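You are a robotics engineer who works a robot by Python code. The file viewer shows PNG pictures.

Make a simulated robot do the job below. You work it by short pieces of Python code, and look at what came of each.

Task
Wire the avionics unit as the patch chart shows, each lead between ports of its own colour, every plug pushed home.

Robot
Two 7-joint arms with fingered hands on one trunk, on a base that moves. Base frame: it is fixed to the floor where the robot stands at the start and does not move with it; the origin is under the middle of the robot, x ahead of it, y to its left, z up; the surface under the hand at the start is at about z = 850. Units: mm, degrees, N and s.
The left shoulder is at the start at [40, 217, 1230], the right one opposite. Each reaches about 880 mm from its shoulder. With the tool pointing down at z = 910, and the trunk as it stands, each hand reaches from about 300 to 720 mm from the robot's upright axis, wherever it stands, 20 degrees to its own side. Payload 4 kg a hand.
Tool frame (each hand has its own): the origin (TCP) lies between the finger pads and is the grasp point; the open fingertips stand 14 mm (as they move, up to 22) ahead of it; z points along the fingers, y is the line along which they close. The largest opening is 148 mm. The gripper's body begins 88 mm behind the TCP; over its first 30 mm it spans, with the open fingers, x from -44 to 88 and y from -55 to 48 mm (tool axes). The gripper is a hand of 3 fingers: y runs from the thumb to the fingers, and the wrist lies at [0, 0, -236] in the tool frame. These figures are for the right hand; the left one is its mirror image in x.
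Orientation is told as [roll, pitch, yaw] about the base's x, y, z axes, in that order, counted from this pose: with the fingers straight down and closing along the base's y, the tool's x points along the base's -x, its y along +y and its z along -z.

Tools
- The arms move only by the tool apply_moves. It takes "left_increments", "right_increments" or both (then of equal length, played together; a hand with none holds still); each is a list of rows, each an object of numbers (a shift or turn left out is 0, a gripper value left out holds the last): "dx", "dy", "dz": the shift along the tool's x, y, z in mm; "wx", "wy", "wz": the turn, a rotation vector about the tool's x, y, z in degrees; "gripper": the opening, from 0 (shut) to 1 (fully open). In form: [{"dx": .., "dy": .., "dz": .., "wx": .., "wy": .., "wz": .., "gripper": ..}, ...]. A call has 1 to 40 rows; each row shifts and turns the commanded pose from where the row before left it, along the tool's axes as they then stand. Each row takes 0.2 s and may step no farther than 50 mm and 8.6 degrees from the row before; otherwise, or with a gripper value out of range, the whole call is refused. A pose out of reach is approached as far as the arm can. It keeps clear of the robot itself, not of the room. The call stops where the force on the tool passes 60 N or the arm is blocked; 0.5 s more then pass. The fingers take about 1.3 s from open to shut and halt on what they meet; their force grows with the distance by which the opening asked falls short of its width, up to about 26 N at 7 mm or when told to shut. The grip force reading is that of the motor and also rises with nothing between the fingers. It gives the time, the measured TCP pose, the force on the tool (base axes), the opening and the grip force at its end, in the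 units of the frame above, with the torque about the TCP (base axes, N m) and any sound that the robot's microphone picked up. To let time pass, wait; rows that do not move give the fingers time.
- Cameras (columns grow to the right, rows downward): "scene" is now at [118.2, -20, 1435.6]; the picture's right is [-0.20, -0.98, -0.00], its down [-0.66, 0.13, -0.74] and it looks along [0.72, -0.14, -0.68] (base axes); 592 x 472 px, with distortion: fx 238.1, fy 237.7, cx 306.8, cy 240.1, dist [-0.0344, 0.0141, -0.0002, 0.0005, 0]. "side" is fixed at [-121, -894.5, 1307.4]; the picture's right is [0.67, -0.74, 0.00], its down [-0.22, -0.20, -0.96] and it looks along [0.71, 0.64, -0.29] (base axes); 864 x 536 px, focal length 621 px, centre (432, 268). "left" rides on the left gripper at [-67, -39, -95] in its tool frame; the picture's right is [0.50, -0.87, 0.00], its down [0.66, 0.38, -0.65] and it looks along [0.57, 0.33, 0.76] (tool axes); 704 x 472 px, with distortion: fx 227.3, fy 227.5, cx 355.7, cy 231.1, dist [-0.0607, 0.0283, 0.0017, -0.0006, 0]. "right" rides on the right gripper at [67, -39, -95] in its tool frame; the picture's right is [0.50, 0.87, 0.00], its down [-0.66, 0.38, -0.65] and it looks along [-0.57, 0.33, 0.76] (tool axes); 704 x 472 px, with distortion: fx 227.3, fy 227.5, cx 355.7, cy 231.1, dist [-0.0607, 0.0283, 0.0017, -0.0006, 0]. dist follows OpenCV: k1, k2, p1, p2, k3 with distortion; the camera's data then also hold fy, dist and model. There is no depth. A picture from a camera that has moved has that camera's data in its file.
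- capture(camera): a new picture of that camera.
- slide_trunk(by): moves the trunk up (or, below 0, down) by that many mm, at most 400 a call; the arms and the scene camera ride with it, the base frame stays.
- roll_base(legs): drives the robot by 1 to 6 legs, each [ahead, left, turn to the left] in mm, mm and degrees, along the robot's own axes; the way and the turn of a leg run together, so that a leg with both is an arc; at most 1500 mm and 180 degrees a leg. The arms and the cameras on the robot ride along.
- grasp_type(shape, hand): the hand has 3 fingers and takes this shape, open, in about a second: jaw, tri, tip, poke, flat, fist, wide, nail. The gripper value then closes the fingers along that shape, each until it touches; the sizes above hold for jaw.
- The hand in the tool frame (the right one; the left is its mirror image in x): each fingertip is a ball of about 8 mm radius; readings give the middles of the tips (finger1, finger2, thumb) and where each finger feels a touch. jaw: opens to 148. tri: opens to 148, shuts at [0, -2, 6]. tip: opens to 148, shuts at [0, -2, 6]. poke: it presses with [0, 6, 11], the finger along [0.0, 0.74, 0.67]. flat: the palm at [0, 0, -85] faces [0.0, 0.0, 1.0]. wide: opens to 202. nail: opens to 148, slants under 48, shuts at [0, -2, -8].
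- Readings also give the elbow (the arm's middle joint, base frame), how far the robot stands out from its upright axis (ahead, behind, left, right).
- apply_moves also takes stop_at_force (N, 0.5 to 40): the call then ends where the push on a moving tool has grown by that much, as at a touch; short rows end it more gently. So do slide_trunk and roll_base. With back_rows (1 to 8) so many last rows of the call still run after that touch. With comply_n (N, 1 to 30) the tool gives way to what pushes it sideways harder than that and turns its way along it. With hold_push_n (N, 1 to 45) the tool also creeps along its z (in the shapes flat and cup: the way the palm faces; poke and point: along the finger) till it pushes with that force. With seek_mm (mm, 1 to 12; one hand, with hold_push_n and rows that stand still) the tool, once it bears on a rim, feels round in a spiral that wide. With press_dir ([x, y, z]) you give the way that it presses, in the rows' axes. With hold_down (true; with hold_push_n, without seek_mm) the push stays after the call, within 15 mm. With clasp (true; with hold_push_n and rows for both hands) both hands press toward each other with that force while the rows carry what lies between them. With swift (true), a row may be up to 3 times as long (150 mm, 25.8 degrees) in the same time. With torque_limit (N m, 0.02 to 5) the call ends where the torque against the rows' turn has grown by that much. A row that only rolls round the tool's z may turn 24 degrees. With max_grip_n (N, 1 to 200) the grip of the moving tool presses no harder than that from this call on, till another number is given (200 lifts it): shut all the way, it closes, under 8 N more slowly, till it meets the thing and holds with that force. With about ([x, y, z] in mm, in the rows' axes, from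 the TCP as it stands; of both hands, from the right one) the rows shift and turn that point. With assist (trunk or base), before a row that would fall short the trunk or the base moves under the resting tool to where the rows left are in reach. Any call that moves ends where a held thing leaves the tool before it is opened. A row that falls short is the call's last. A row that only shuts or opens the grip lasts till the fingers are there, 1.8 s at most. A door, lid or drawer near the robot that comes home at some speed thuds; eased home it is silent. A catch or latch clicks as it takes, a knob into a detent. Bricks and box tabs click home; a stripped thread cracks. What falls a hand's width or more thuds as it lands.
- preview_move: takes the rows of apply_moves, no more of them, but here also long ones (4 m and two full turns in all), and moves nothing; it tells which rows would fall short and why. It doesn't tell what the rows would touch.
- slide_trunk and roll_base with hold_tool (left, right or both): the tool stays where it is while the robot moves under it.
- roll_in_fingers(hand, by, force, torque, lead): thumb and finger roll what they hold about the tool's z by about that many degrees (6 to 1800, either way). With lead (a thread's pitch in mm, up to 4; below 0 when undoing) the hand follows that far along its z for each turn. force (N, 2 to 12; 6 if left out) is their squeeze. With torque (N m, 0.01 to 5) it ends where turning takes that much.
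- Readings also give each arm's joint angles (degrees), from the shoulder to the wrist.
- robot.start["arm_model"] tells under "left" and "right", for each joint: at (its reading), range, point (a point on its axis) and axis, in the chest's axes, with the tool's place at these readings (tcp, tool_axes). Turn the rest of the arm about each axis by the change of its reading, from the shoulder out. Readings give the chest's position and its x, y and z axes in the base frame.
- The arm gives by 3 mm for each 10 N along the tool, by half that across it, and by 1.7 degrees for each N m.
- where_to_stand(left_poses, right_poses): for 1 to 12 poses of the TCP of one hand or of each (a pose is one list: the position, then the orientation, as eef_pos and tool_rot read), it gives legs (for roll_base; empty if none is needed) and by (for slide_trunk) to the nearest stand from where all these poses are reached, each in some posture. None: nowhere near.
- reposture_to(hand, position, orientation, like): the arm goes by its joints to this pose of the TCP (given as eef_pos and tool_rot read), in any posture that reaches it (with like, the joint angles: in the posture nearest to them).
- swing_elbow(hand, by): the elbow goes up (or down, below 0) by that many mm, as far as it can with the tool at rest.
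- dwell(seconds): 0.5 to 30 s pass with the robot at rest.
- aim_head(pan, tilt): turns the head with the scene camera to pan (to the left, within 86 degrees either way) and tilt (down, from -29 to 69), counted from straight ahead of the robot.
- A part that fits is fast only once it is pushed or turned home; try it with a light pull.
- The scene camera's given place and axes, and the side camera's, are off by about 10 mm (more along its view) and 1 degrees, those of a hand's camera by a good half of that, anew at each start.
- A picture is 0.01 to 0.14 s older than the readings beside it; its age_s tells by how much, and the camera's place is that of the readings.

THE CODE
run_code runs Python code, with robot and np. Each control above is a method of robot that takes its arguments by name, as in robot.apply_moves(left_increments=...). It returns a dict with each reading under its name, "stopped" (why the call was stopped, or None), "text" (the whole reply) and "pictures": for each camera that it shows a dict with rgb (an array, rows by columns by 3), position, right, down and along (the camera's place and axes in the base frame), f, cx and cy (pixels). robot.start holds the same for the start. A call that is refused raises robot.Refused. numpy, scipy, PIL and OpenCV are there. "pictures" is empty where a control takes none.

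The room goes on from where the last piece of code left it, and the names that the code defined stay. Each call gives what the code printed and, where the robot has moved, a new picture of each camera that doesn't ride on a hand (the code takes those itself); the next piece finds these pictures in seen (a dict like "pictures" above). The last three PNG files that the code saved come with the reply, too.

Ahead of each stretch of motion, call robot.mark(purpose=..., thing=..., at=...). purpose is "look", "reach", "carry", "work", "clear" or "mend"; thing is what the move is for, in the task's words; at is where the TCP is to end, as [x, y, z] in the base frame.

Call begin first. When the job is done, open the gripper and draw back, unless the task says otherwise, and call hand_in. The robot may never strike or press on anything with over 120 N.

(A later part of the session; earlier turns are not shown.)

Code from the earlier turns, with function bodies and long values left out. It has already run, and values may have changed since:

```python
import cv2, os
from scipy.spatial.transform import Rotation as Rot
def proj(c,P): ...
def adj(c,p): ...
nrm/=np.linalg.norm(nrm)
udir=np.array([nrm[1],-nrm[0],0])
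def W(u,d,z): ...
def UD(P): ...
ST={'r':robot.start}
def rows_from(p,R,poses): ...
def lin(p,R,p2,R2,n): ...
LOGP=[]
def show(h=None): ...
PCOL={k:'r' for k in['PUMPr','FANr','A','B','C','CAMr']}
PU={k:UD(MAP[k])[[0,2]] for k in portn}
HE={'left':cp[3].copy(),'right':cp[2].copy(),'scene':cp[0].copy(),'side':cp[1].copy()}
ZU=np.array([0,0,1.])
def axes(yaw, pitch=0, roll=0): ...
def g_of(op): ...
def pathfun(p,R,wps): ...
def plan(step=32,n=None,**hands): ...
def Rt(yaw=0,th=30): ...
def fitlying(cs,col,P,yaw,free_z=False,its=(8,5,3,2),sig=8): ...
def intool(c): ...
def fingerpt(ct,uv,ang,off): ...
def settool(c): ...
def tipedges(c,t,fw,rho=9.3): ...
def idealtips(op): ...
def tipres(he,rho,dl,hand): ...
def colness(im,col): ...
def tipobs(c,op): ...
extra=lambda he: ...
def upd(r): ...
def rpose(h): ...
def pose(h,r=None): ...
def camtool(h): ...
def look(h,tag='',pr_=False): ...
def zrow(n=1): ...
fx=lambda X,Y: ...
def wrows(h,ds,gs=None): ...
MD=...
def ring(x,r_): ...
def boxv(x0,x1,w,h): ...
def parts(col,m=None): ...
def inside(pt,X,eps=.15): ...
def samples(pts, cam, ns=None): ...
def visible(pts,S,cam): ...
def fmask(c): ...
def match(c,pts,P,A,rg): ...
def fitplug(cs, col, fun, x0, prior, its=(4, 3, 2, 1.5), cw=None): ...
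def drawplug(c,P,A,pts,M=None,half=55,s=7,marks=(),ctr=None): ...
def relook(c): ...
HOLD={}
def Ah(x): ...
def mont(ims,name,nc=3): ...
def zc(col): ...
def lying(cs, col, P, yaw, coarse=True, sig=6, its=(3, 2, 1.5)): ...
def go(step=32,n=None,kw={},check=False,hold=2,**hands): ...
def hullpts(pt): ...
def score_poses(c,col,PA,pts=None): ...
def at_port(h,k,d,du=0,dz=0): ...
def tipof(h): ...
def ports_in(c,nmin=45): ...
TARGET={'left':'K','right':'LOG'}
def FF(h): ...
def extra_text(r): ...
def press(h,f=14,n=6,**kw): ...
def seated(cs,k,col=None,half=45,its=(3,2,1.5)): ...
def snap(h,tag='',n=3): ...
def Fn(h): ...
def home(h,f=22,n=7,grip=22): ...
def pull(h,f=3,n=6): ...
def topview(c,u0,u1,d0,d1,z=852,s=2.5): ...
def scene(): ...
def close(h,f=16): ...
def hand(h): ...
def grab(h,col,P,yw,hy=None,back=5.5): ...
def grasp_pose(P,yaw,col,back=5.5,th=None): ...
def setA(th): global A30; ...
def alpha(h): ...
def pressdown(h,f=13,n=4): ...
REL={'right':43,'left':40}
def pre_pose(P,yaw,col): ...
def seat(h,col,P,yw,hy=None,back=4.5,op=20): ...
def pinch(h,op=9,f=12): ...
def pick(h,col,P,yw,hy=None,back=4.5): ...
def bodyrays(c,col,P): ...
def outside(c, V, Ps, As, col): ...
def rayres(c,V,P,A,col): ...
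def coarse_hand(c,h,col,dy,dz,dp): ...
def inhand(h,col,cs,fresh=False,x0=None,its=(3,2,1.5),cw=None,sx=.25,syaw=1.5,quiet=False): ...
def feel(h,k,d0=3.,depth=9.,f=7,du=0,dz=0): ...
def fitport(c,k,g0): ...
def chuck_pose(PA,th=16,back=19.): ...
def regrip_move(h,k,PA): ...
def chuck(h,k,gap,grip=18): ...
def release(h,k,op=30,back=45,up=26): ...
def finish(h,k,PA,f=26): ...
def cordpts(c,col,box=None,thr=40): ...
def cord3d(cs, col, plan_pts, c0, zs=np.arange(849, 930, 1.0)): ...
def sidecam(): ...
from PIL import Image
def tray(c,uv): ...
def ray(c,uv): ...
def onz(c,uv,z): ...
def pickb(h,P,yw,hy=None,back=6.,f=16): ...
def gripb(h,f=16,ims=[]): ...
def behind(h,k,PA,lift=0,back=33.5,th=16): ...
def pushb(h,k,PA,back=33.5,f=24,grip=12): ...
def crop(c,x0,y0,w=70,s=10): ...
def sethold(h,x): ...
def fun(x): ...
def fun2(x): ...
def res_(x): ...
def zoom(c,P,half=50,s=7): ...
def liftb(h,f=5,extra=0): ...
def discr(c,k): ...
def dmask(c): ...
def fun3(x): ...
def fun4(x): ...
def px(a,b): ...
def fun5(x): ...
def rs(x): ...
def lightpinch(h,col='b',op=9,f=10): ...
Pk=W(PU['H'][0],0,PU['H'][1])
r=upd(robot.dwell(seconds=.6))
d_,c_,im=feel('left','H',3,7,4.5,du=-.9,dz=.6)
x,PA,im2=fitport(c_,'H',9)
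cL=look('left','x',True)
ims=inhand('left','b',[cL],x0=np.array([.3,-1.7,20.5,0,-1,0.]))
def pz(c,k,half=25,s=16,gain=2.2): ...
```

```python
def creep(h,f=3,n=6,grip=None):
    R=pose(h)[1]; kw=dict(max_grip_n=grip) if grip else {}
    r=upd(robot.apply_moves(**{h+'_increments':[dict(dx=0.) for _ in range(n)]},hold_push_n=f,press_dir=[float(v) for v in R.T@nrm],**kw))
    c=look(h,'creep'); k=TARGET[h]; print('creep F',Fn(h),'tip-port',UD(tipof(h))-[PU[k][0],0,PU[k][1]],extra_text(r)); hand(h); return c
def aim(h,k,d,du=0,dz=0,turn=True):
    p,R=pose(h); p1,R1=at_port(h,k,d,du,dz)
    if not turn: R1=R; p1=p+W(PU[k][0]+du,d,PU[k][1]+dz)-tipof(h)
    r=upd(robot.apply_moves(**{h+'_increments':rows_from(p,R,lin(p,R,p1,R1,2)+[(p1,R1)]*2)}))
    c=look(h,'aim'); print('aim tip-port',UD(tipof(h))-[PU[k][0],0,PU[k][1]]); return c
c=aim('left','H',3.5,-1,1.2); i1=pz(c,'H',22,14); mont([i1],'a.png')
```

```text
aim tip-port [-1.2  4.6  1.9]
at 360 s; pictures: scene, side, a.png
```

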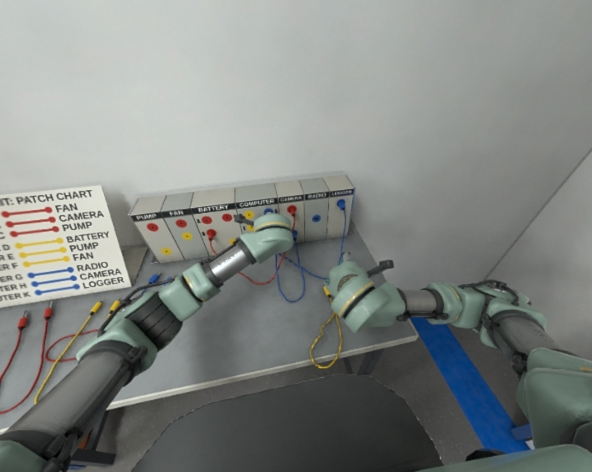

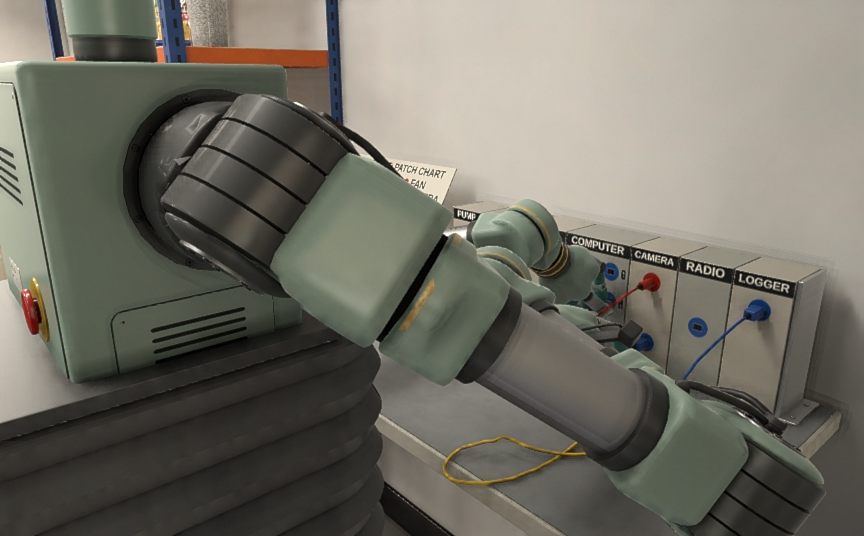

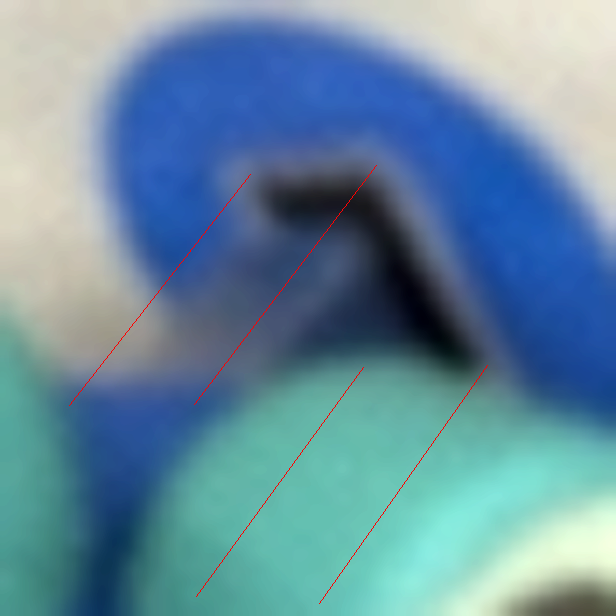

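```python
r=upd(robot.apply_moves(left_increments=wrows('left',[-ZU*1.,0*ZU])))
c=creep('left',3,5); mont([pz(c,'H',22,14)],'a.png')
```

```text
creep F [0.1 1.9 0.2] tip-port [-1.6  4.6  0.8] []
 tips [[-11.9, 4.7, 6.7], [12.8, 4.8, 6.2], [0.3, -9.3, 5.2]] touch [[-6.8, 5.2, 6.5], [9.2, 5.6, 9.2], [0.2, -3.3, 9.0]] gf 3.6 F [-1.9, 0.1, 0.2]
at 363 s; pictures: scene, side, a.png
```

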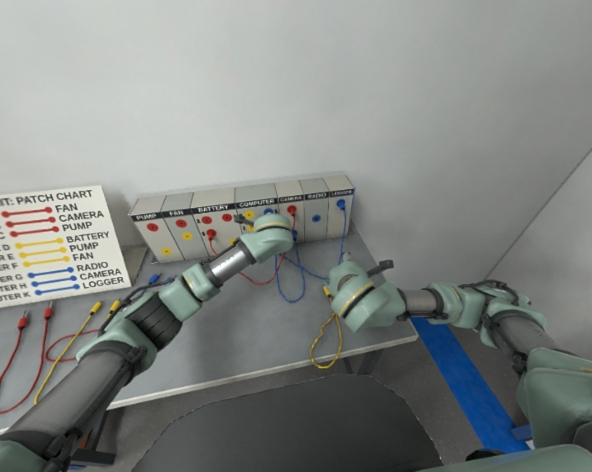

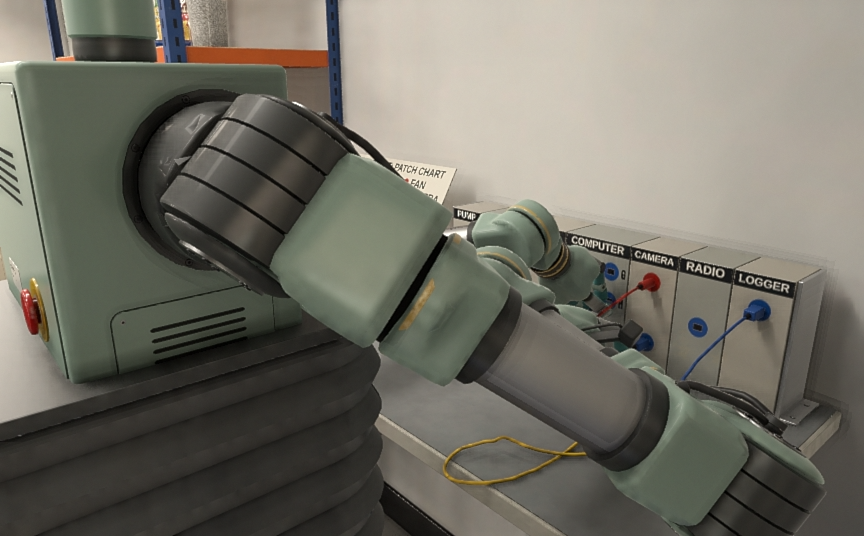

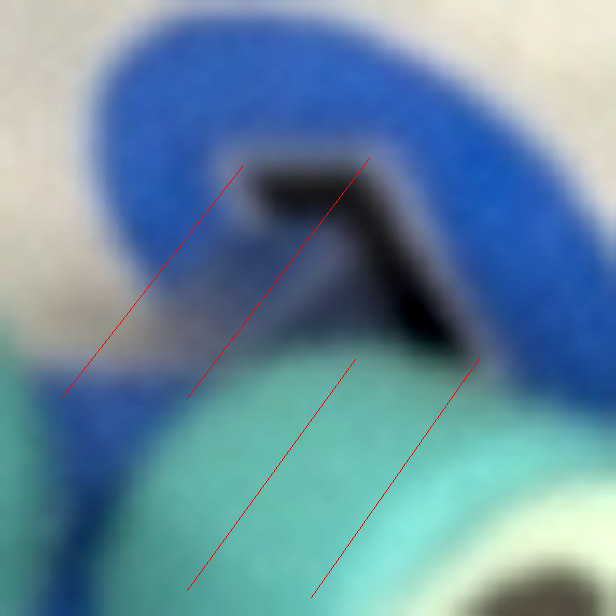

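```python
def sideavg(n=8):
    cs=[robot.capture(camera='side')['pictures']['side'] for _ in range(n)]; c=cs[-1]; c['rgb']=np.round(np.mean([x['rgb'] for x in cs],0)).astype(np.uint8); c['hand']='side'; return adj(c,HE['side'])
cD=sideavg(); cR=look('right','x'); p,R=pose('left'); H_=HOLD['left']
def ov(c,half,s):
    im=zoom(c,Pk-nrm*12,half,s); uv=proj(c,Pk-nrm*12)[0]; o=np.array([int(uv[0]-half),int(uv[1]-half)]); im2=im.copy()
    P,A=p+R@H_['P'],R@H_['A']; S,T,I=samples(parts('b'),A.T@(c['position']-P)); v=visible(parts('b'),S,A.T@(c['position']-P))
    for q in proj(c,P+S@A.T)[v]: cv2.circle(im2,tuple(np.round((q-o)*s).astype(int)),1,(0,255,0),-1)
    q=proj(c,[Pk+udir*a+ZU*b for a,b in[(-6.05,-3.9),(-6.05,3.9),(6.05,3.9),(6.05,-3.9)]]); cv2.polylines(im2,[np.round((q-o)*s).astype(np.int32)],True,(255,0,0),1)
    return [im,im2]
mont(ov(cD,22,16)+ov(cR,22,16),'a.png',2)
```

```text
at 363 s; pictures: a.png
```

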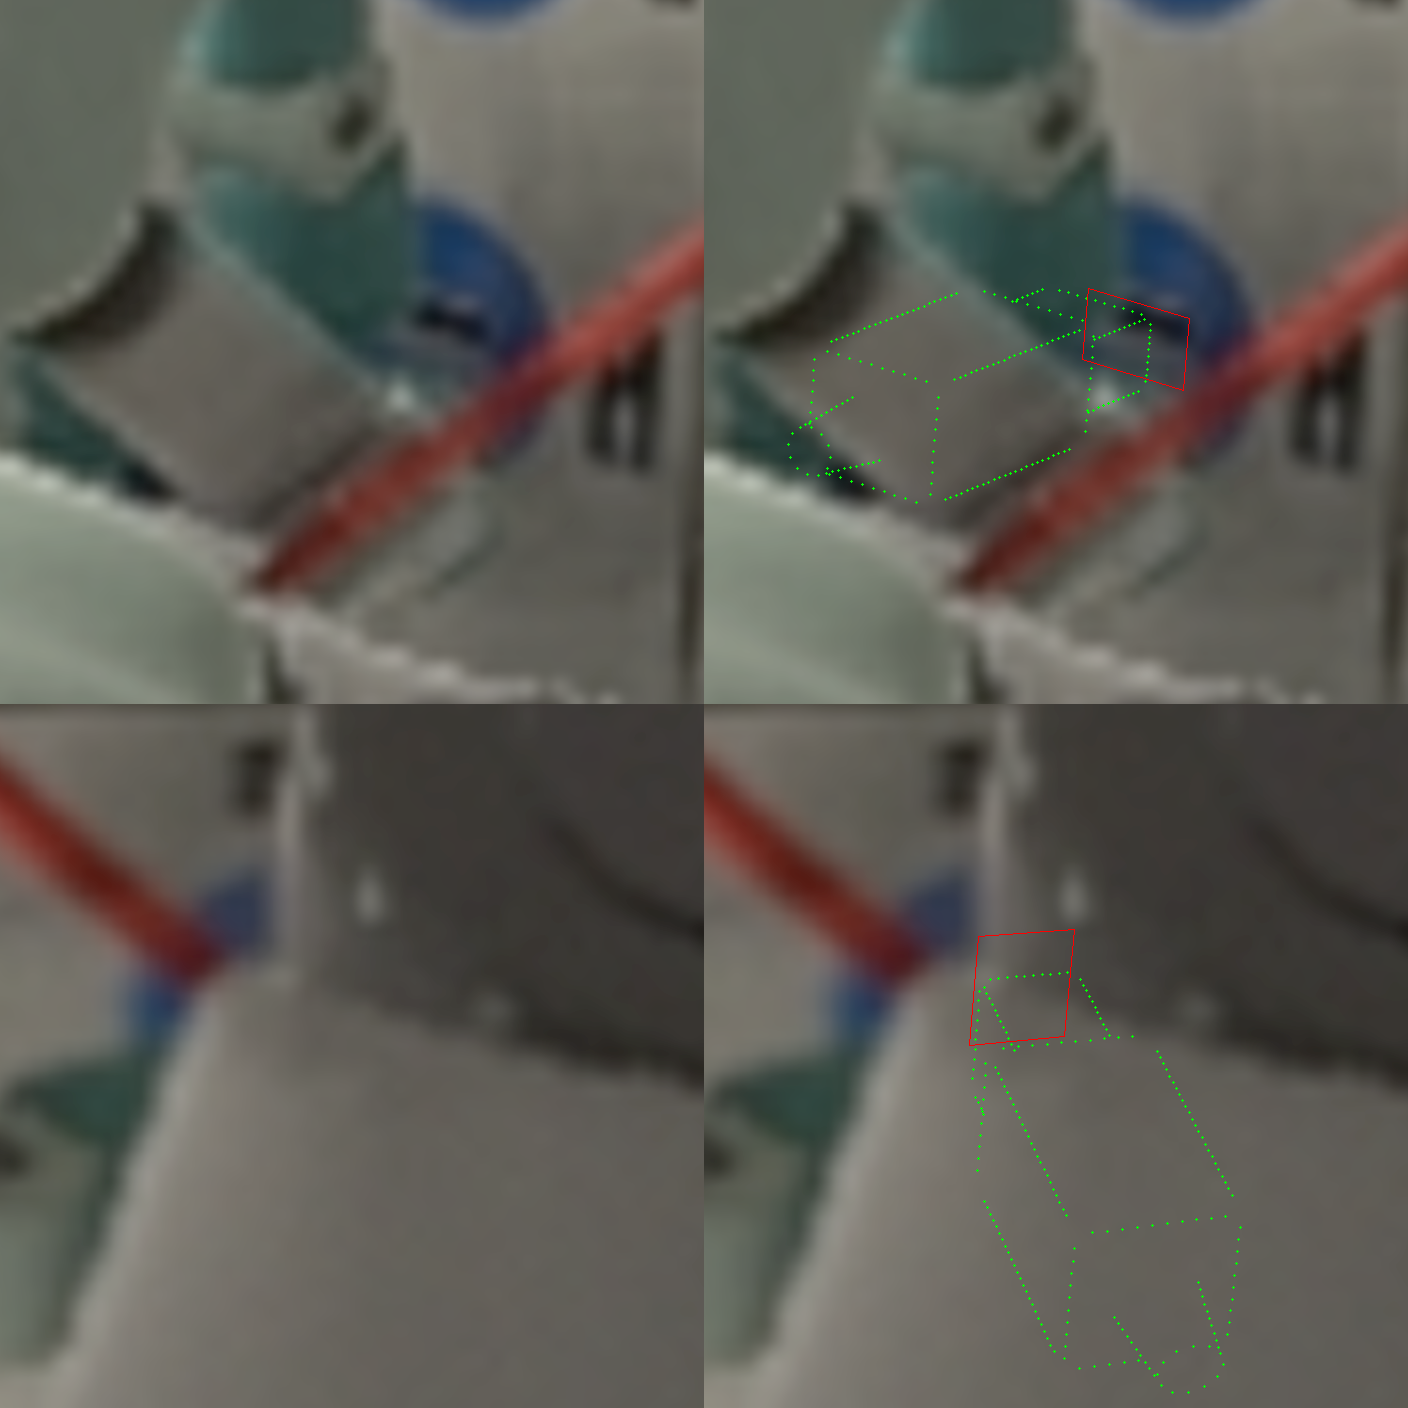

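```python
cL=look('left','x'); p,R=pose('left'); setA(REL['left']); pts=parts('b')
fun6=lambda x:(p+R@x[:3],R@Ah(x),pts)
tc=np.array(ST['r']['left_touch']); 
def pri(x,x0):
    P,A,_=fun6(x); tip=UD(P+A[:,0]*12.2); q=Ah(x).T@((tc[0]+tc[1])/2-x[:3])
    return np.r_[(tip[1]-1.)/.4,q[1]/1.2,(x[1:3]-x0[1:3])/5,x[3]/10,x[4]/10,x[5]/4]
out=[]
for x0 in ([3,-.5,21,-6,-3,0],[4,1,21.5,-9,-6,0]):
    x0=np.array(x0,float); x6,M,f=fitplug([cL],'b',fun6,x0,lambda x:pri(x,x0),(3,2,1.5)); P,A,_=fun6(x6)
    print(x6,round(f.cost,1),len(M[0]['idx']),'tip',UD(P+A[:,0]*12.2)-[PU['H'][0],0,PU['H'][1]],'contacts',[Ah(x6).T@(q-x6[:3]) for q in tc]); out.append(drawplug(cL,P,A,pts,M[0],half=45,s=8))
mont(out,'a.png',2)
```

```text
[ 4.2 -2.1 23.4 -4.   3.9  0.1] 12.3 81 tip [ 3.2  1.1 -2.9] contacts [array([-18.7,   9.7,   4.3]), array([-15.6,  -6.2,   2.3]), array([-11.1,   3.2,   9.6])]
[ 4.1 -2.2 23.5 -3.2  5.  -2.8] 12.7 86 tip [ 3.   1.1 -2.7] contacts [array([-18.5,   9.6,   5.2]), array([-15.7,  -6.1,   2.3]), array([-10.9,   2.8,  10. ])]
at 363 s; pictures: a.png
```

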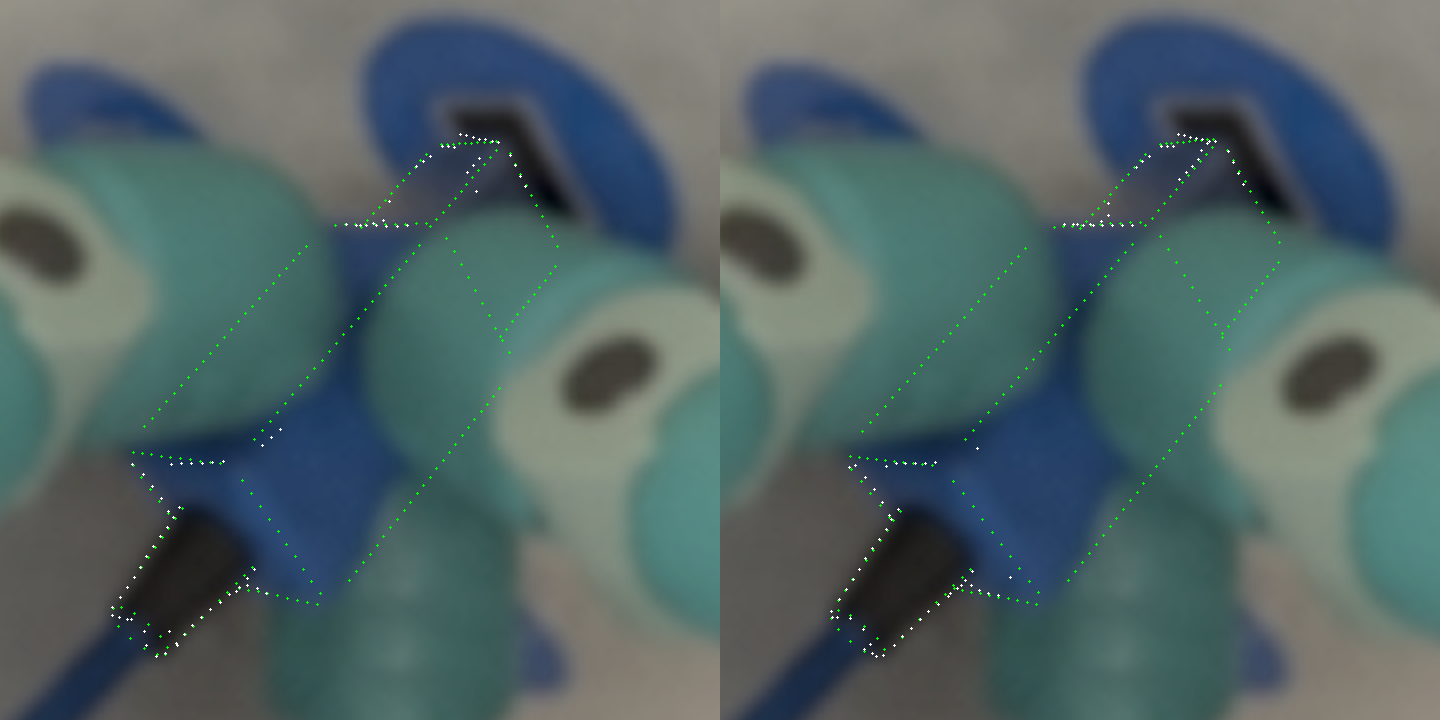

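```python
sethold('left',[3.9,-2.1,23.1,-3.2,3.9,0]); print(UD(tipof('left'))-[PU['H'][0],0,PU['H'][1]])
r=upd(robot.apply_moves(left_increments=wrows('left',[-nrm*2.5,0*ZU]))); look('left')
c=aim('left','H',3.,0,0); i1=pz(c,'H',22,14)
c=creep('left',3,5); mont([i1,pz(c,'H',22,14)],'a.png')
```

```text
[ 2.8  1.4 -2.7]
aim tip-port [0.2 3.5 0.1]
creep F [0.2 1.5 0.5] tip-port [ 0.6 -0.2  0.3] []
 tips [[-11.8, 3.6, 5.8], [13.1, 5.0, 6.7], [0.3, -9.3, 5.2]] touch [[-7.3, 5.5, 6.6], [9.0, 6.5, 8.9], [-0.2, -3.2, 8.3]] gf 3.5 F [-1.5, 0.0, 0.5]
at 365 s; pictures: scene, side, a.png
```

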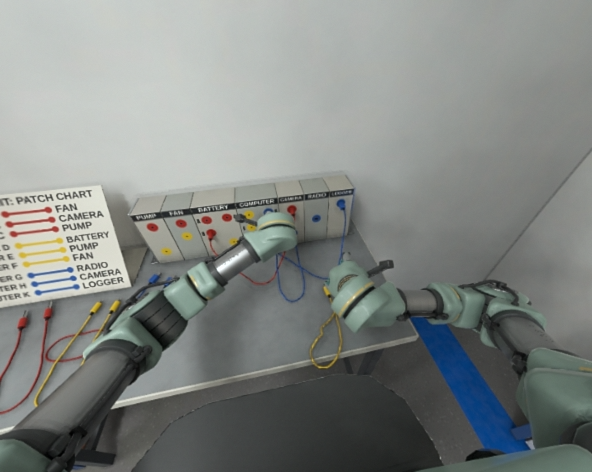

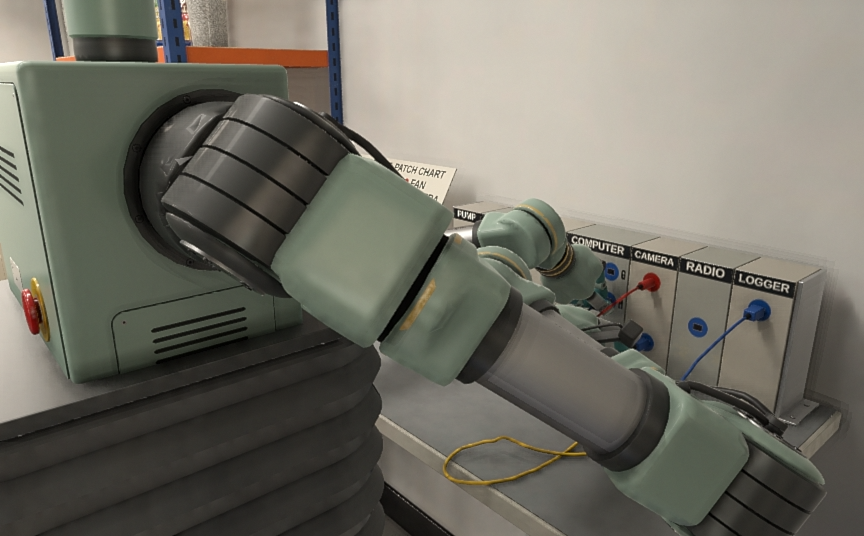

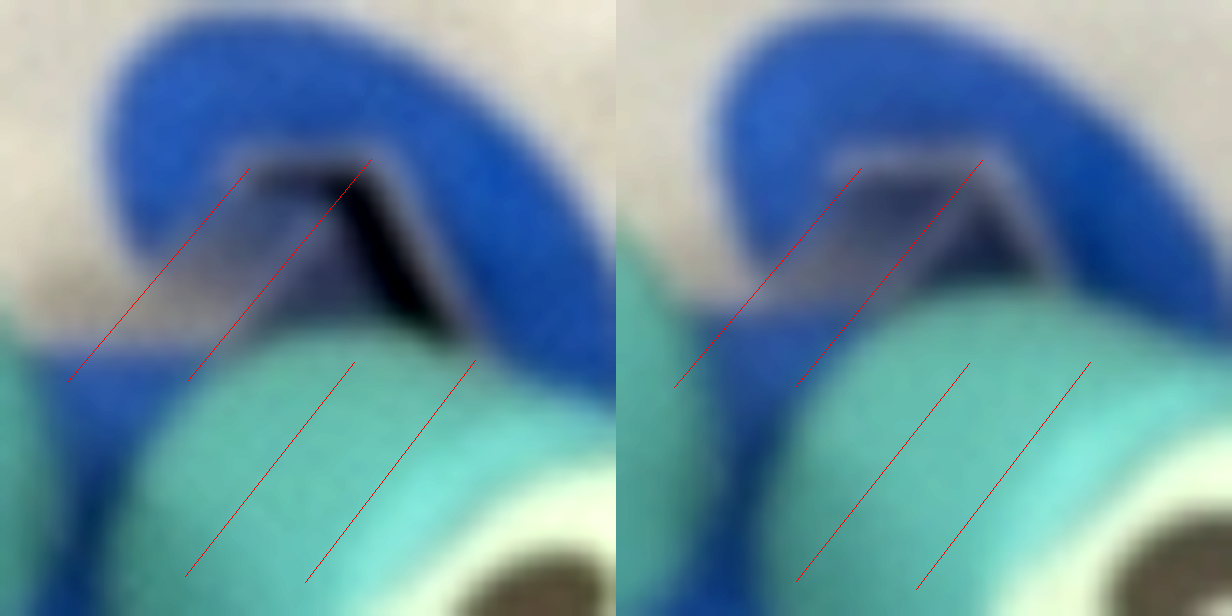

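```python
c=creep('left',4,4)
R=pose('left')[1]
r=upd(robot.apply_moves(left_increments=[dict(gripper=0.)]+[dict(dx=0.) for _ in range(5)],hold_push_n=9,press_dir=[float(v) for v in R.T@nrm],max_grip_n=9)); hand('left'); print(Fn('left'),extra_text(r))
c=look('left','deeper',True); x,PA,im=fitport(c,'H',8); print(UD(tipof('left'))-[PU['H'][0],0,PU['H'][1]]); mont([im,pz(c,'H',22,14)],'a.png')
```

```text
creep F [1.2 2.9 0.1] tip-port [ 0.4 -1.1  0.9] []
 tips [[-11.8, 3.6, 5.8], [12.9, 5.6, 6.9], [0.3, -9.3, 5.2]] touch [[-6.3, 4.7, 6.6], [9.4, 5.8, 9.1], [0.3, -3.1, 8.6]] gf 3.2 F [-3.0, -0.8, 0.1] 
 tips [[-11.3, 4.1, 6.0], [13.4, 5.4, 5.7], [0.3, -5.8, 3.3]] touch [[-6.4, 5.2, 5.5], [9.1, 6.7, 10.8], [-0.4, -0.8, 7.2]] gf 9.0 F [-7.9, 1.4, 1.6] 
[-0.4  8.   1.6] []
left ports ['BATy', 'D', 'E', 'F', 'G'] vis-read [-2.5  1.   0.2] maxres 0.24820491290603286
in port H gap,yaw,pitch,du,dz [11.3 -0.2 -5.2  0.2  0. ] n 90
[ 1.1 -3.7  1.6]
at 369 s; pictures: scene, side, a.png
```

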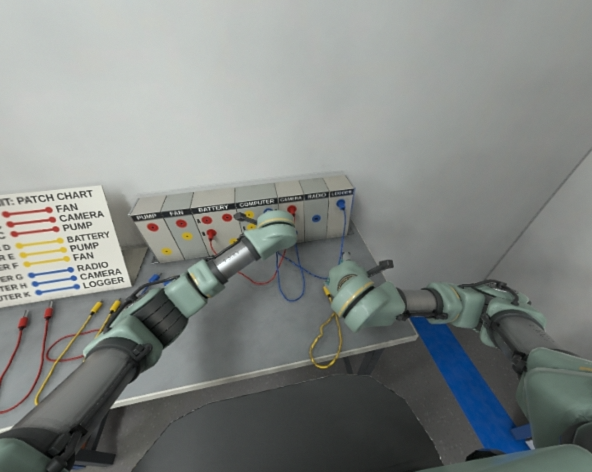

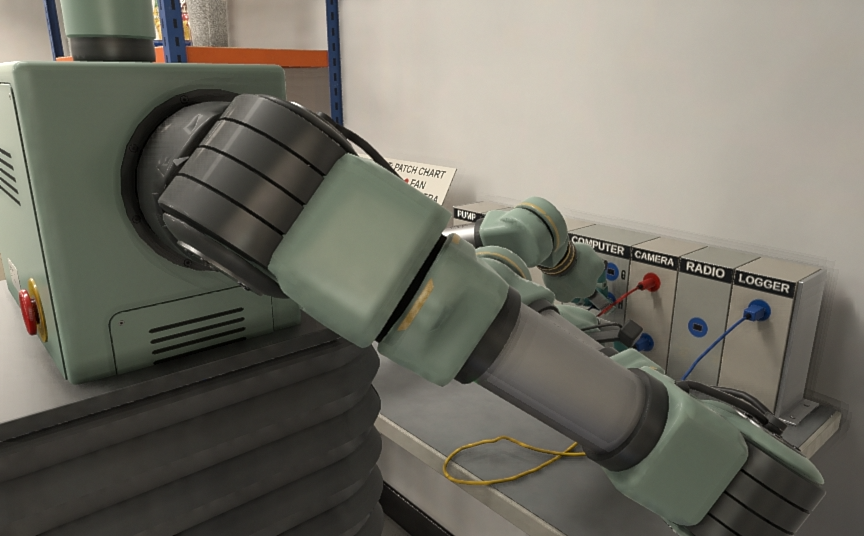

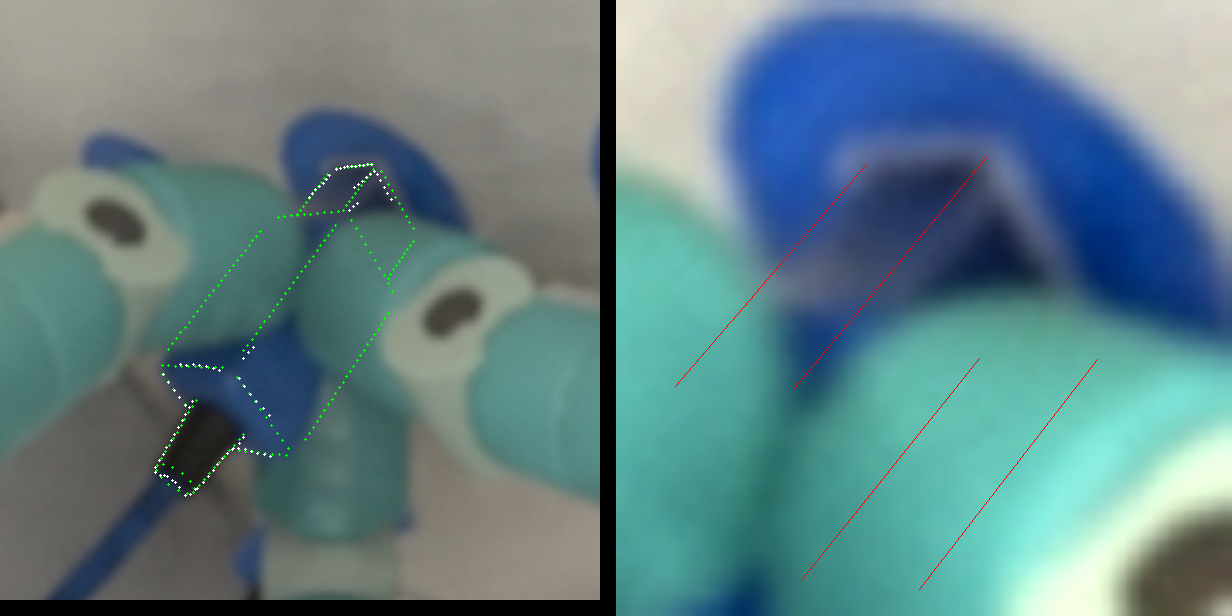

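```python
p,R=pose('left'); t=np.array(ST['r']['left_fingertips']); tc=np.array(ST['r']['left_touch']); O_=np.array([PU['H'][0],0,PU['H'][1]])
print('tips',[UD(p+R@q)-O_ for q in t]); print('touch',[UD(p+R@q)-O_ for q in tc]); print('mid',UD(p+R@(t[0]+t[1])/2)-O_)
show('left')
for yw0 in(-8,-4,0,4):
    def f7(x):
        A=axes(yw0,x[1],x[2]); return Pk-nrm*x[0]-A[:,0]*12.2,A,pts
    x,M,f=fitplug([c],'b',f7,[-1,-5+yw0*.8,0],lambda x:np.r_[x[0]/4,x[1]/20,x[2]/5],(4,3,2,1.5)); P,A,_=f7(x)
    print(yw0,x,round(f.cost,1),len(M[0]['idx']),'contacts',[A.T@(p+R@q-P) for q in tc])
# the same numbers for the try that did enter
c2=[q for q in LOGP if q.get('tag')=='deeper'][0]; print('before: tips',[UD(c2['tp']+c2['tR']@q)-O_ for q in c2['tips']])
```

```text
tips [array([-13.2,  26.7,   7. ]), array([11.5, 26.4,  6. ]), array([-1.7, 22.3, 16.4])]
touch [array([-8.2, 27.5,  6.4]), array([ 7. , 23.4,  1.9]), array([-2.5, 22.2, 10.1])]
mid [-0.8 26.6  6.5]
left udz [334.4  28.5 960.9] rot [ 6.9 -0.2  2.9] F [-7.9, 1.4, 1.6] open 7.7 gf 9.0 q [ 60.   2. -65.  78.  35. -97. -84.] elb [ 110.  358. 1059.]
-8 [ -0.7 -14.9   0.2] 11.8 59 contacts [array([-17.6,   4.2,  -1.4]), array([-10.4, -10.3,  -4. ]), array([-12.7,  -0.7,   3.8])]
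-4 [  1.2 -10.7   1.9] 8.6 78 contacts [array([-15.4,   6.4,   1.1]), array([-9.5, -8.6, -1.9]), array([-10.5,   1.2,   6. ])]
0 [-0.8 -5.1  3.3] 13.3 91 contacts [array([-16.6,   8.4,   3.3]), array([-12.1,  -7. ,   0.1]), array([-11.7,   2.9,   7.9])]
4 [-2.   0.6  2.5] 11.3 83 contacts [array([-16.6,  10.6,   6.2]), array([-13.6,  -5.2,   2.4]), array([-11.7,   4.6,  10.2])]
before: tips [array([-11.9,  21.8,   7.1]), array([14.6, 20.5,  6.4]), array([ 1.5, 22.3, 13.2])]
at 369 s; pictures: none, as the robot has not moved
```

```python
def swing(h,k,dpitch,dyaw,f=7,n=4,hold=3,grip=None):
    p,R=pose(h); Pk=W(PU[k][0],0,PU[k][1]); ps=[]
    for i in range(1,n+1):
        Q=axes(dyaw*i/n,dpitch*i/n)@axes(0).T; ps.append((Pk+Q@(p-Pk),Q@R))
    ps+=[ps[-1]]*hold; kw=dict(max_grip_n=grip) if grip else {}
    r=upd(robot.apply_moves(**{h+'_increments':rows_from(p,R,ps)},hold_push_n=f,press_dir=[float(v) for v in ps[n//2][1].T@nrm],**kw)); hand(h); print(Fn(h),extra_text(r))
    c=look(h,'swing'); p,R=pose(h); O_=np.array([PU[k][0],0,PU[k][1]])
    print('tips',[UD(p+R@q)-O_ for q in np.array(r[h+'_fingertips'])]); return c
c=swing('left','H',9,2.5,8); x,PA,im=fitport(c,'H',9); mont([im,pz(c,'H',22,14)],'a.png')
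```

```text
tips [[-11.4, 4.7, 6.4], [13.4, 4.1, 7.6], [-0.1, -5.2, 2.2]] touch [[-6.3, 4.8, 5.5], [9.7, 6.4, 13.2], [-0.4, -0.2, 5.7]] gf 8.5 F [-7.4, -0.2, 1.1] 
[1.1 7.3 1.1] []
tips [array([-12.3,  27.2,   1.5]), array([12.2, 23.5,  1.7]), array([-1.3, 25.2, 12.3])]
in port H gap,yaw,pitch,du,dz [11.5  1.   3.3  0.  -0. ] n 96
at 370 s; pictures: scene, side, a.png
```

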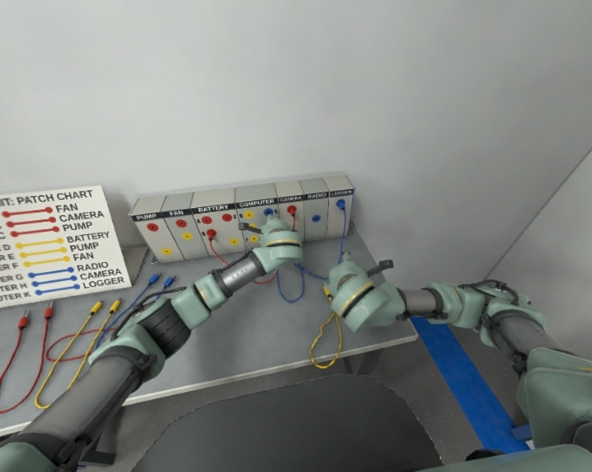

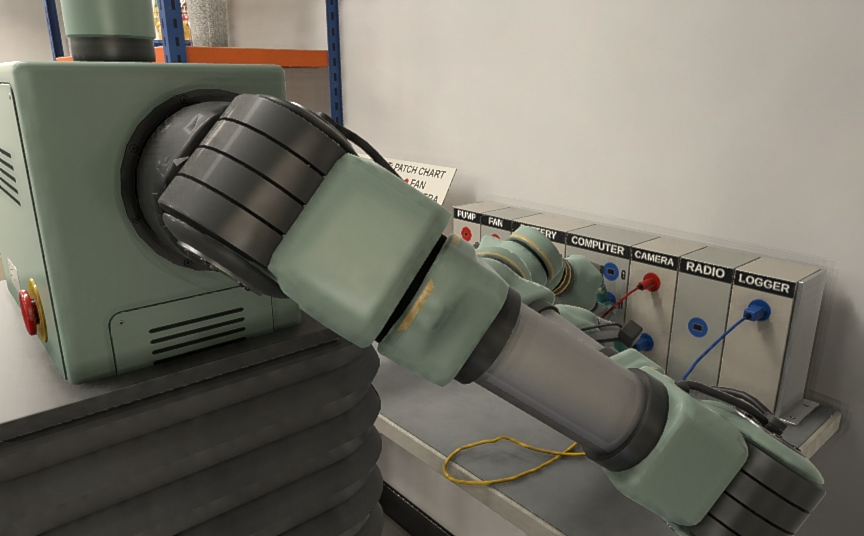

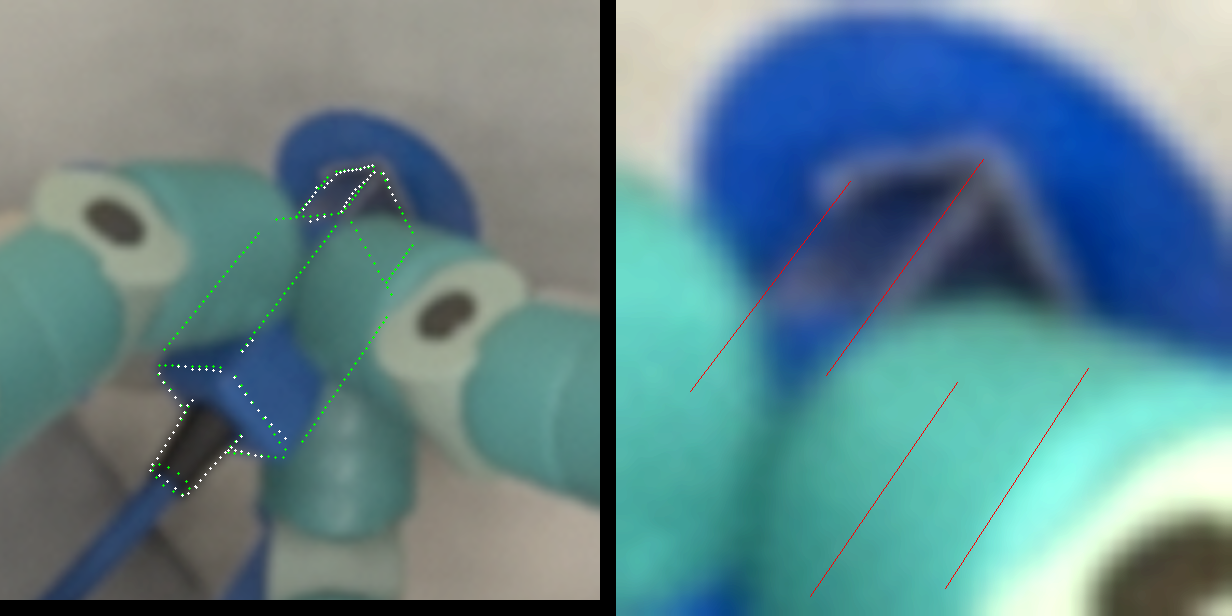

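```python
p,R=pose('left'); t=np.array(ST['r']['left_fingertips']); tc=np.array(ST['r']['left_touch']); cD=sideavg(); cR=look('right','x')
def tipsim(c,half,s):
    Q=Pk-nrm*22; im=zoom(c,Q,half,s); uv=proj(c,Q)[0]; o=np.array([int(uv[0]-half),int(uv[1]-half)])
    for q in t:
        X=p+R@q; cv2.circle(im,tuple(np.round((proj(c,X)[0]-o)*s).astype(int)),int(8*c['f']/np.linalg.norm(X-c['position'])*s),(255,255,0),1)
    for q in tc: cv2.drawMarker(im,tuple(np.round((proj(c,p+R@q)[0]-o)*s).astype(int)),(255,0,255),cv2.MARKER_CROSS,14,2)
    return im
mont([tipsim(c,60,6),tipsim(cD,36,10),tipsim(cR,36,10),zoom(scene(),Pk-nrm*22,30,12)],'a.png',2)
```

```text
at 370 s; pictures: a.png
```

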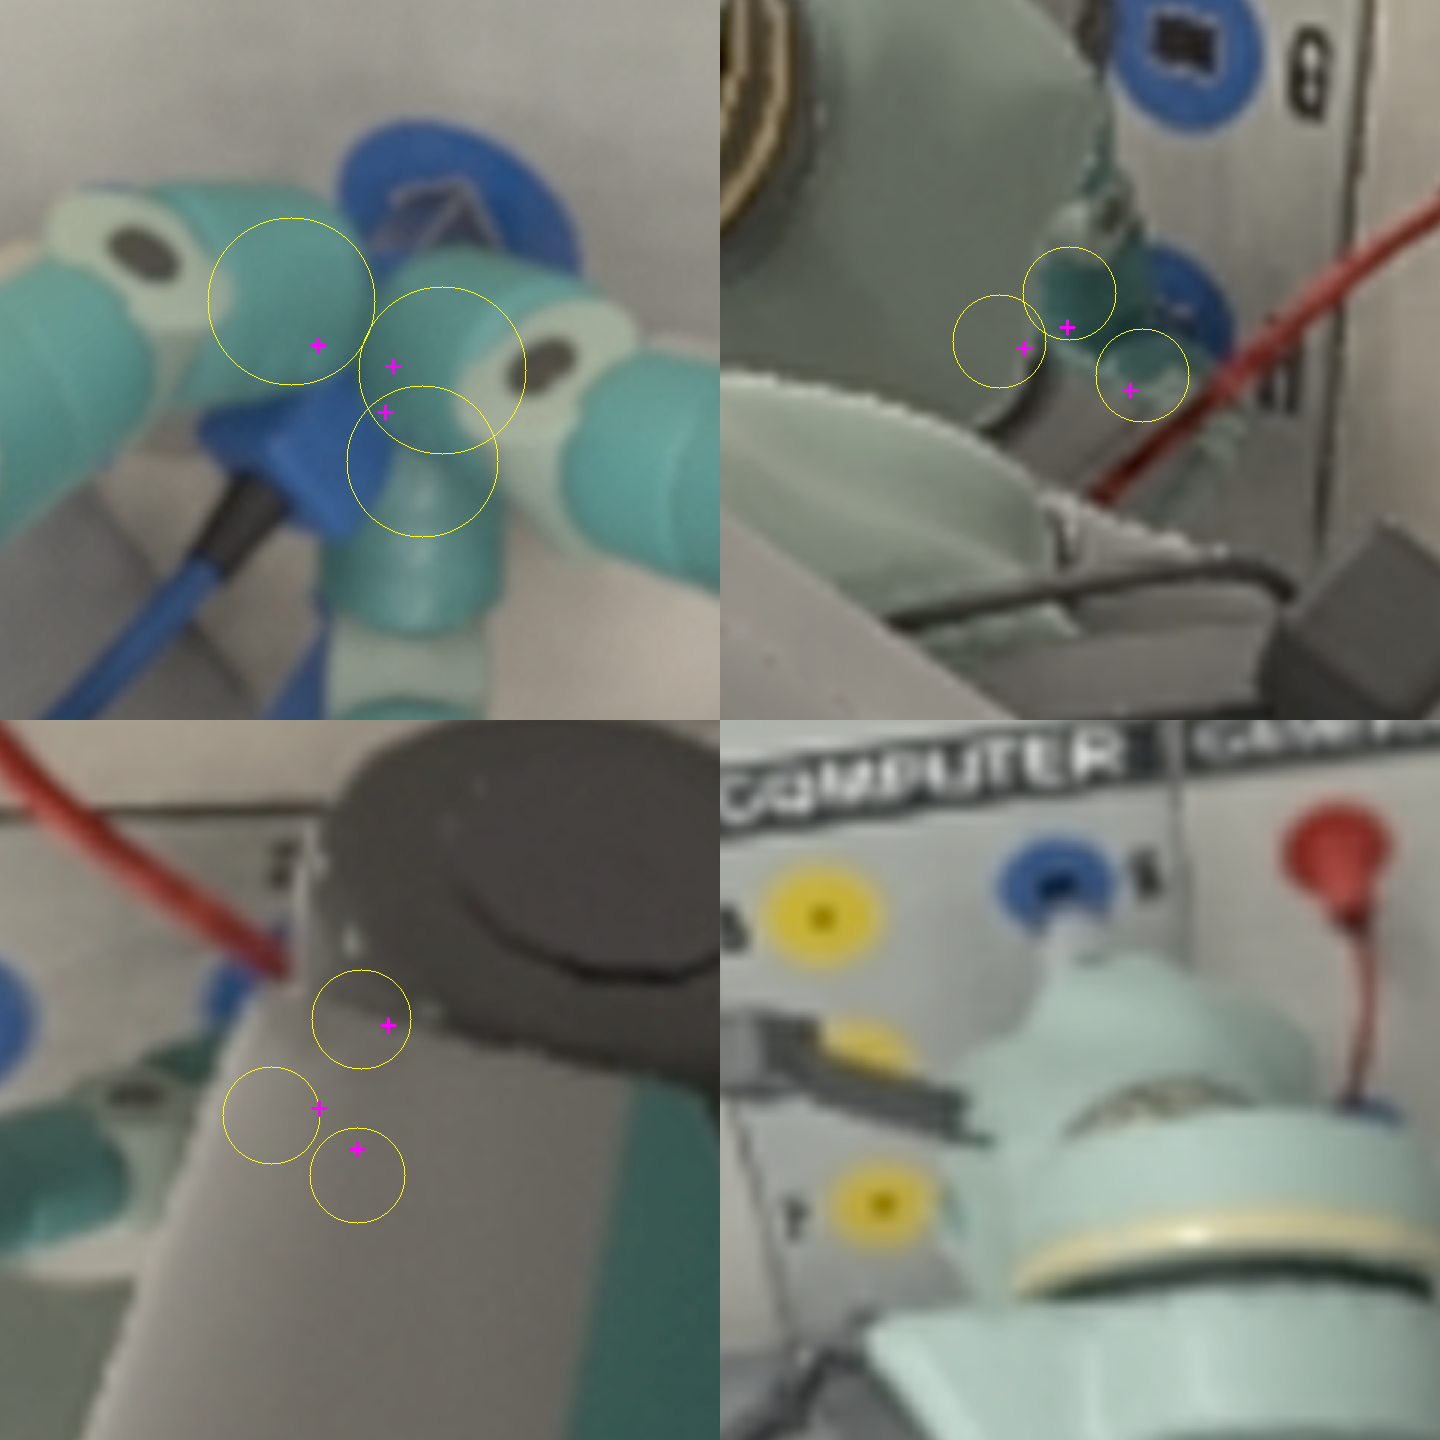

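```python
def twist(h,k,deg,f=6,n=4,hold=2,grip=7):
    p,R=pose(h); Pk=W(PU[k][0],0,PU[k][1]); ps=[]
    for i in range(1,n+1):
        Q=Rot.from_rotvec(nrm*np.radians(deg*i/n)).as_matrix(); ps.append((Pk+Q@(p-Pk),Q@R))
    ps+=[ps[-1]]*hold
    r=upd(robot.apply_moves(**{h+'_increments':rows_from(p,R,ps)},hold_push_n=f,press_dir=[float(v) for v in R.T@nrm],max_grip_n=grip)); hand(h); print(Fn(h),r[h+'_moment'],extra_text(r))
    c=look(h,'twist'); x,PA,im=fitport(c,k,9); return x,PA,im,c
x,PA,im,c=twist('left','H',-5); ims=[im,pz(c,'H',22,14)]
if x[0]>10:
    x,PA,im,c=twist('left','H',10,n=7); ims+=[im,pz(c,'H',22,14)]
mont(ims,'a.png',2)
```

```text
tips [[-11.6, 3.5, 6.5], [13.4, 4.1, 7.6], [-0.1, -5.2, 2.2]] touch [[-6.3, 4.6, 6.1], [10.7, 5.0, 6.6], [-1.5, 0.0, 6.0]] gf 6.9 F [-3.2, 0.0, 1.3] 
[0.4 3.2 1.3] [0.06, 0.01, 0.04] []
in port H gap,yaw,pitch,du,dz [10.7  1.3  2.7  0.1  0.1] n 83
 tips [[-11.6, 3.5, 6.5], [13.5, 1.6, 6.4], [-0.1, -5.2, 2.2]] touch [[-5.7, 3.9, 6.4], [10.2, 4.2, 12.5], [-0.3, 0.6, 5.7]] gf 7.5 F [-5.9, -0.3, 0.7] 
[1.  5.8 0.7] [-0.06, 0.04, -0.05] []
in port H gap,yaw,pitch,du,dz [10.5  1.7 -1.3 -0.1 -0.1] n 89
at 374 s; pictures: scene, side, a.png
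```

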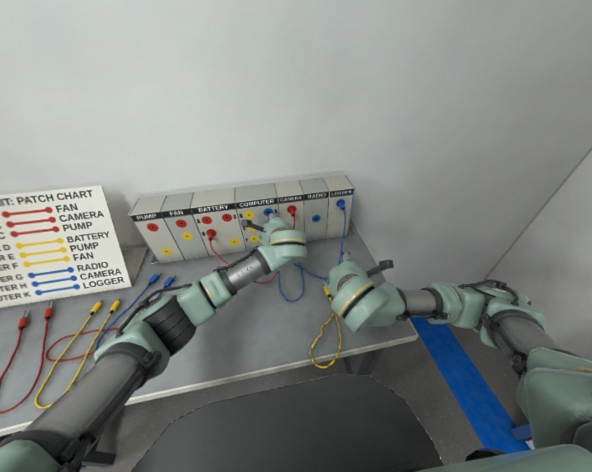

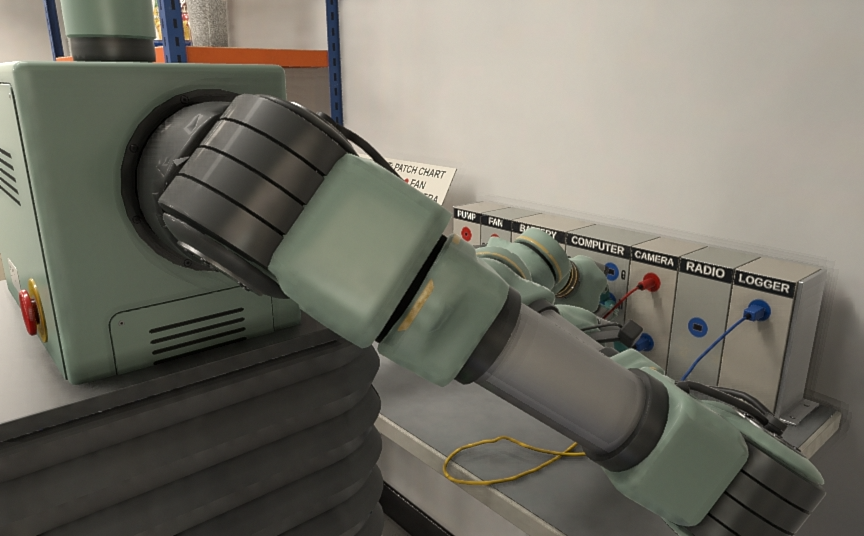

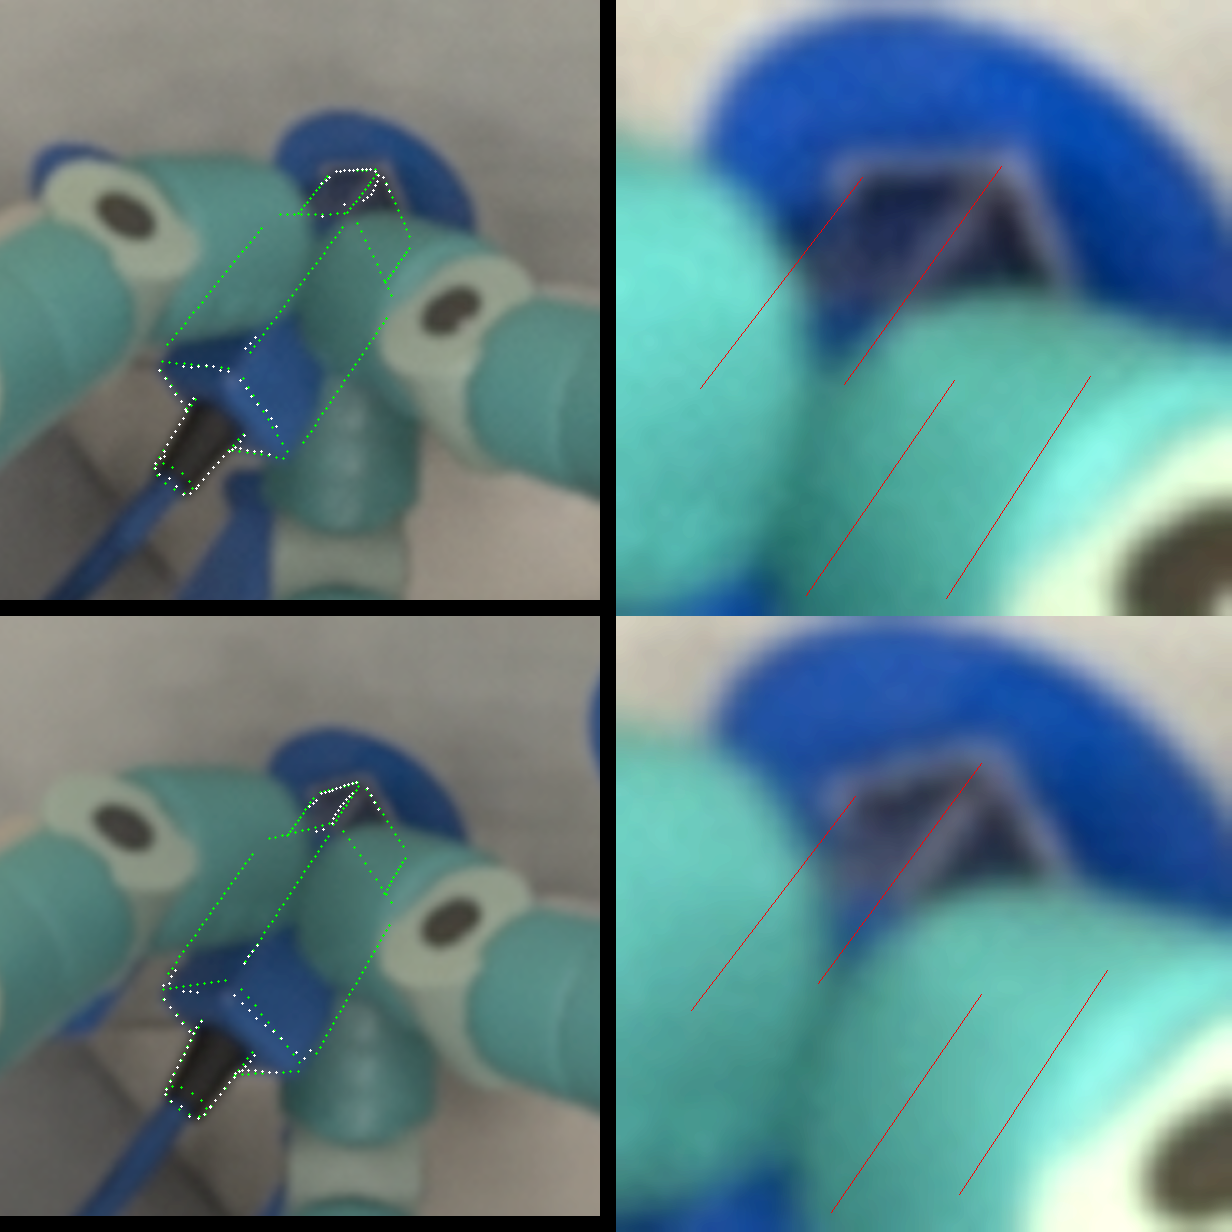

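```python
x,PA,im,c=twist('left','H',-10.5,f=9,n=5,hold=6,grip=8); mont([im,pz(c,'H',22,14)],'a.png',2)
```

```text
tips [[-11.8, 2.8, 5.6], [13.5, 4.1, 6.0], [-0.1, -4.5, 2.0]] touch [[-6.8, 2.7, 6.0], [9.2, 4.2, 5.8], [-1.2, -0.3, 6.4]] gf 8.0 F [-7.3, 0.3, 2.9] 
[0.6 7.3 2.9] [0.02, 0.02, 0.0] []
in port H gap,yaw,pitch,du,dz [ 7.7  1.6  0.5  0.1 -0. ] n 74
at 376 s; pictures: scene, side, a.png
```

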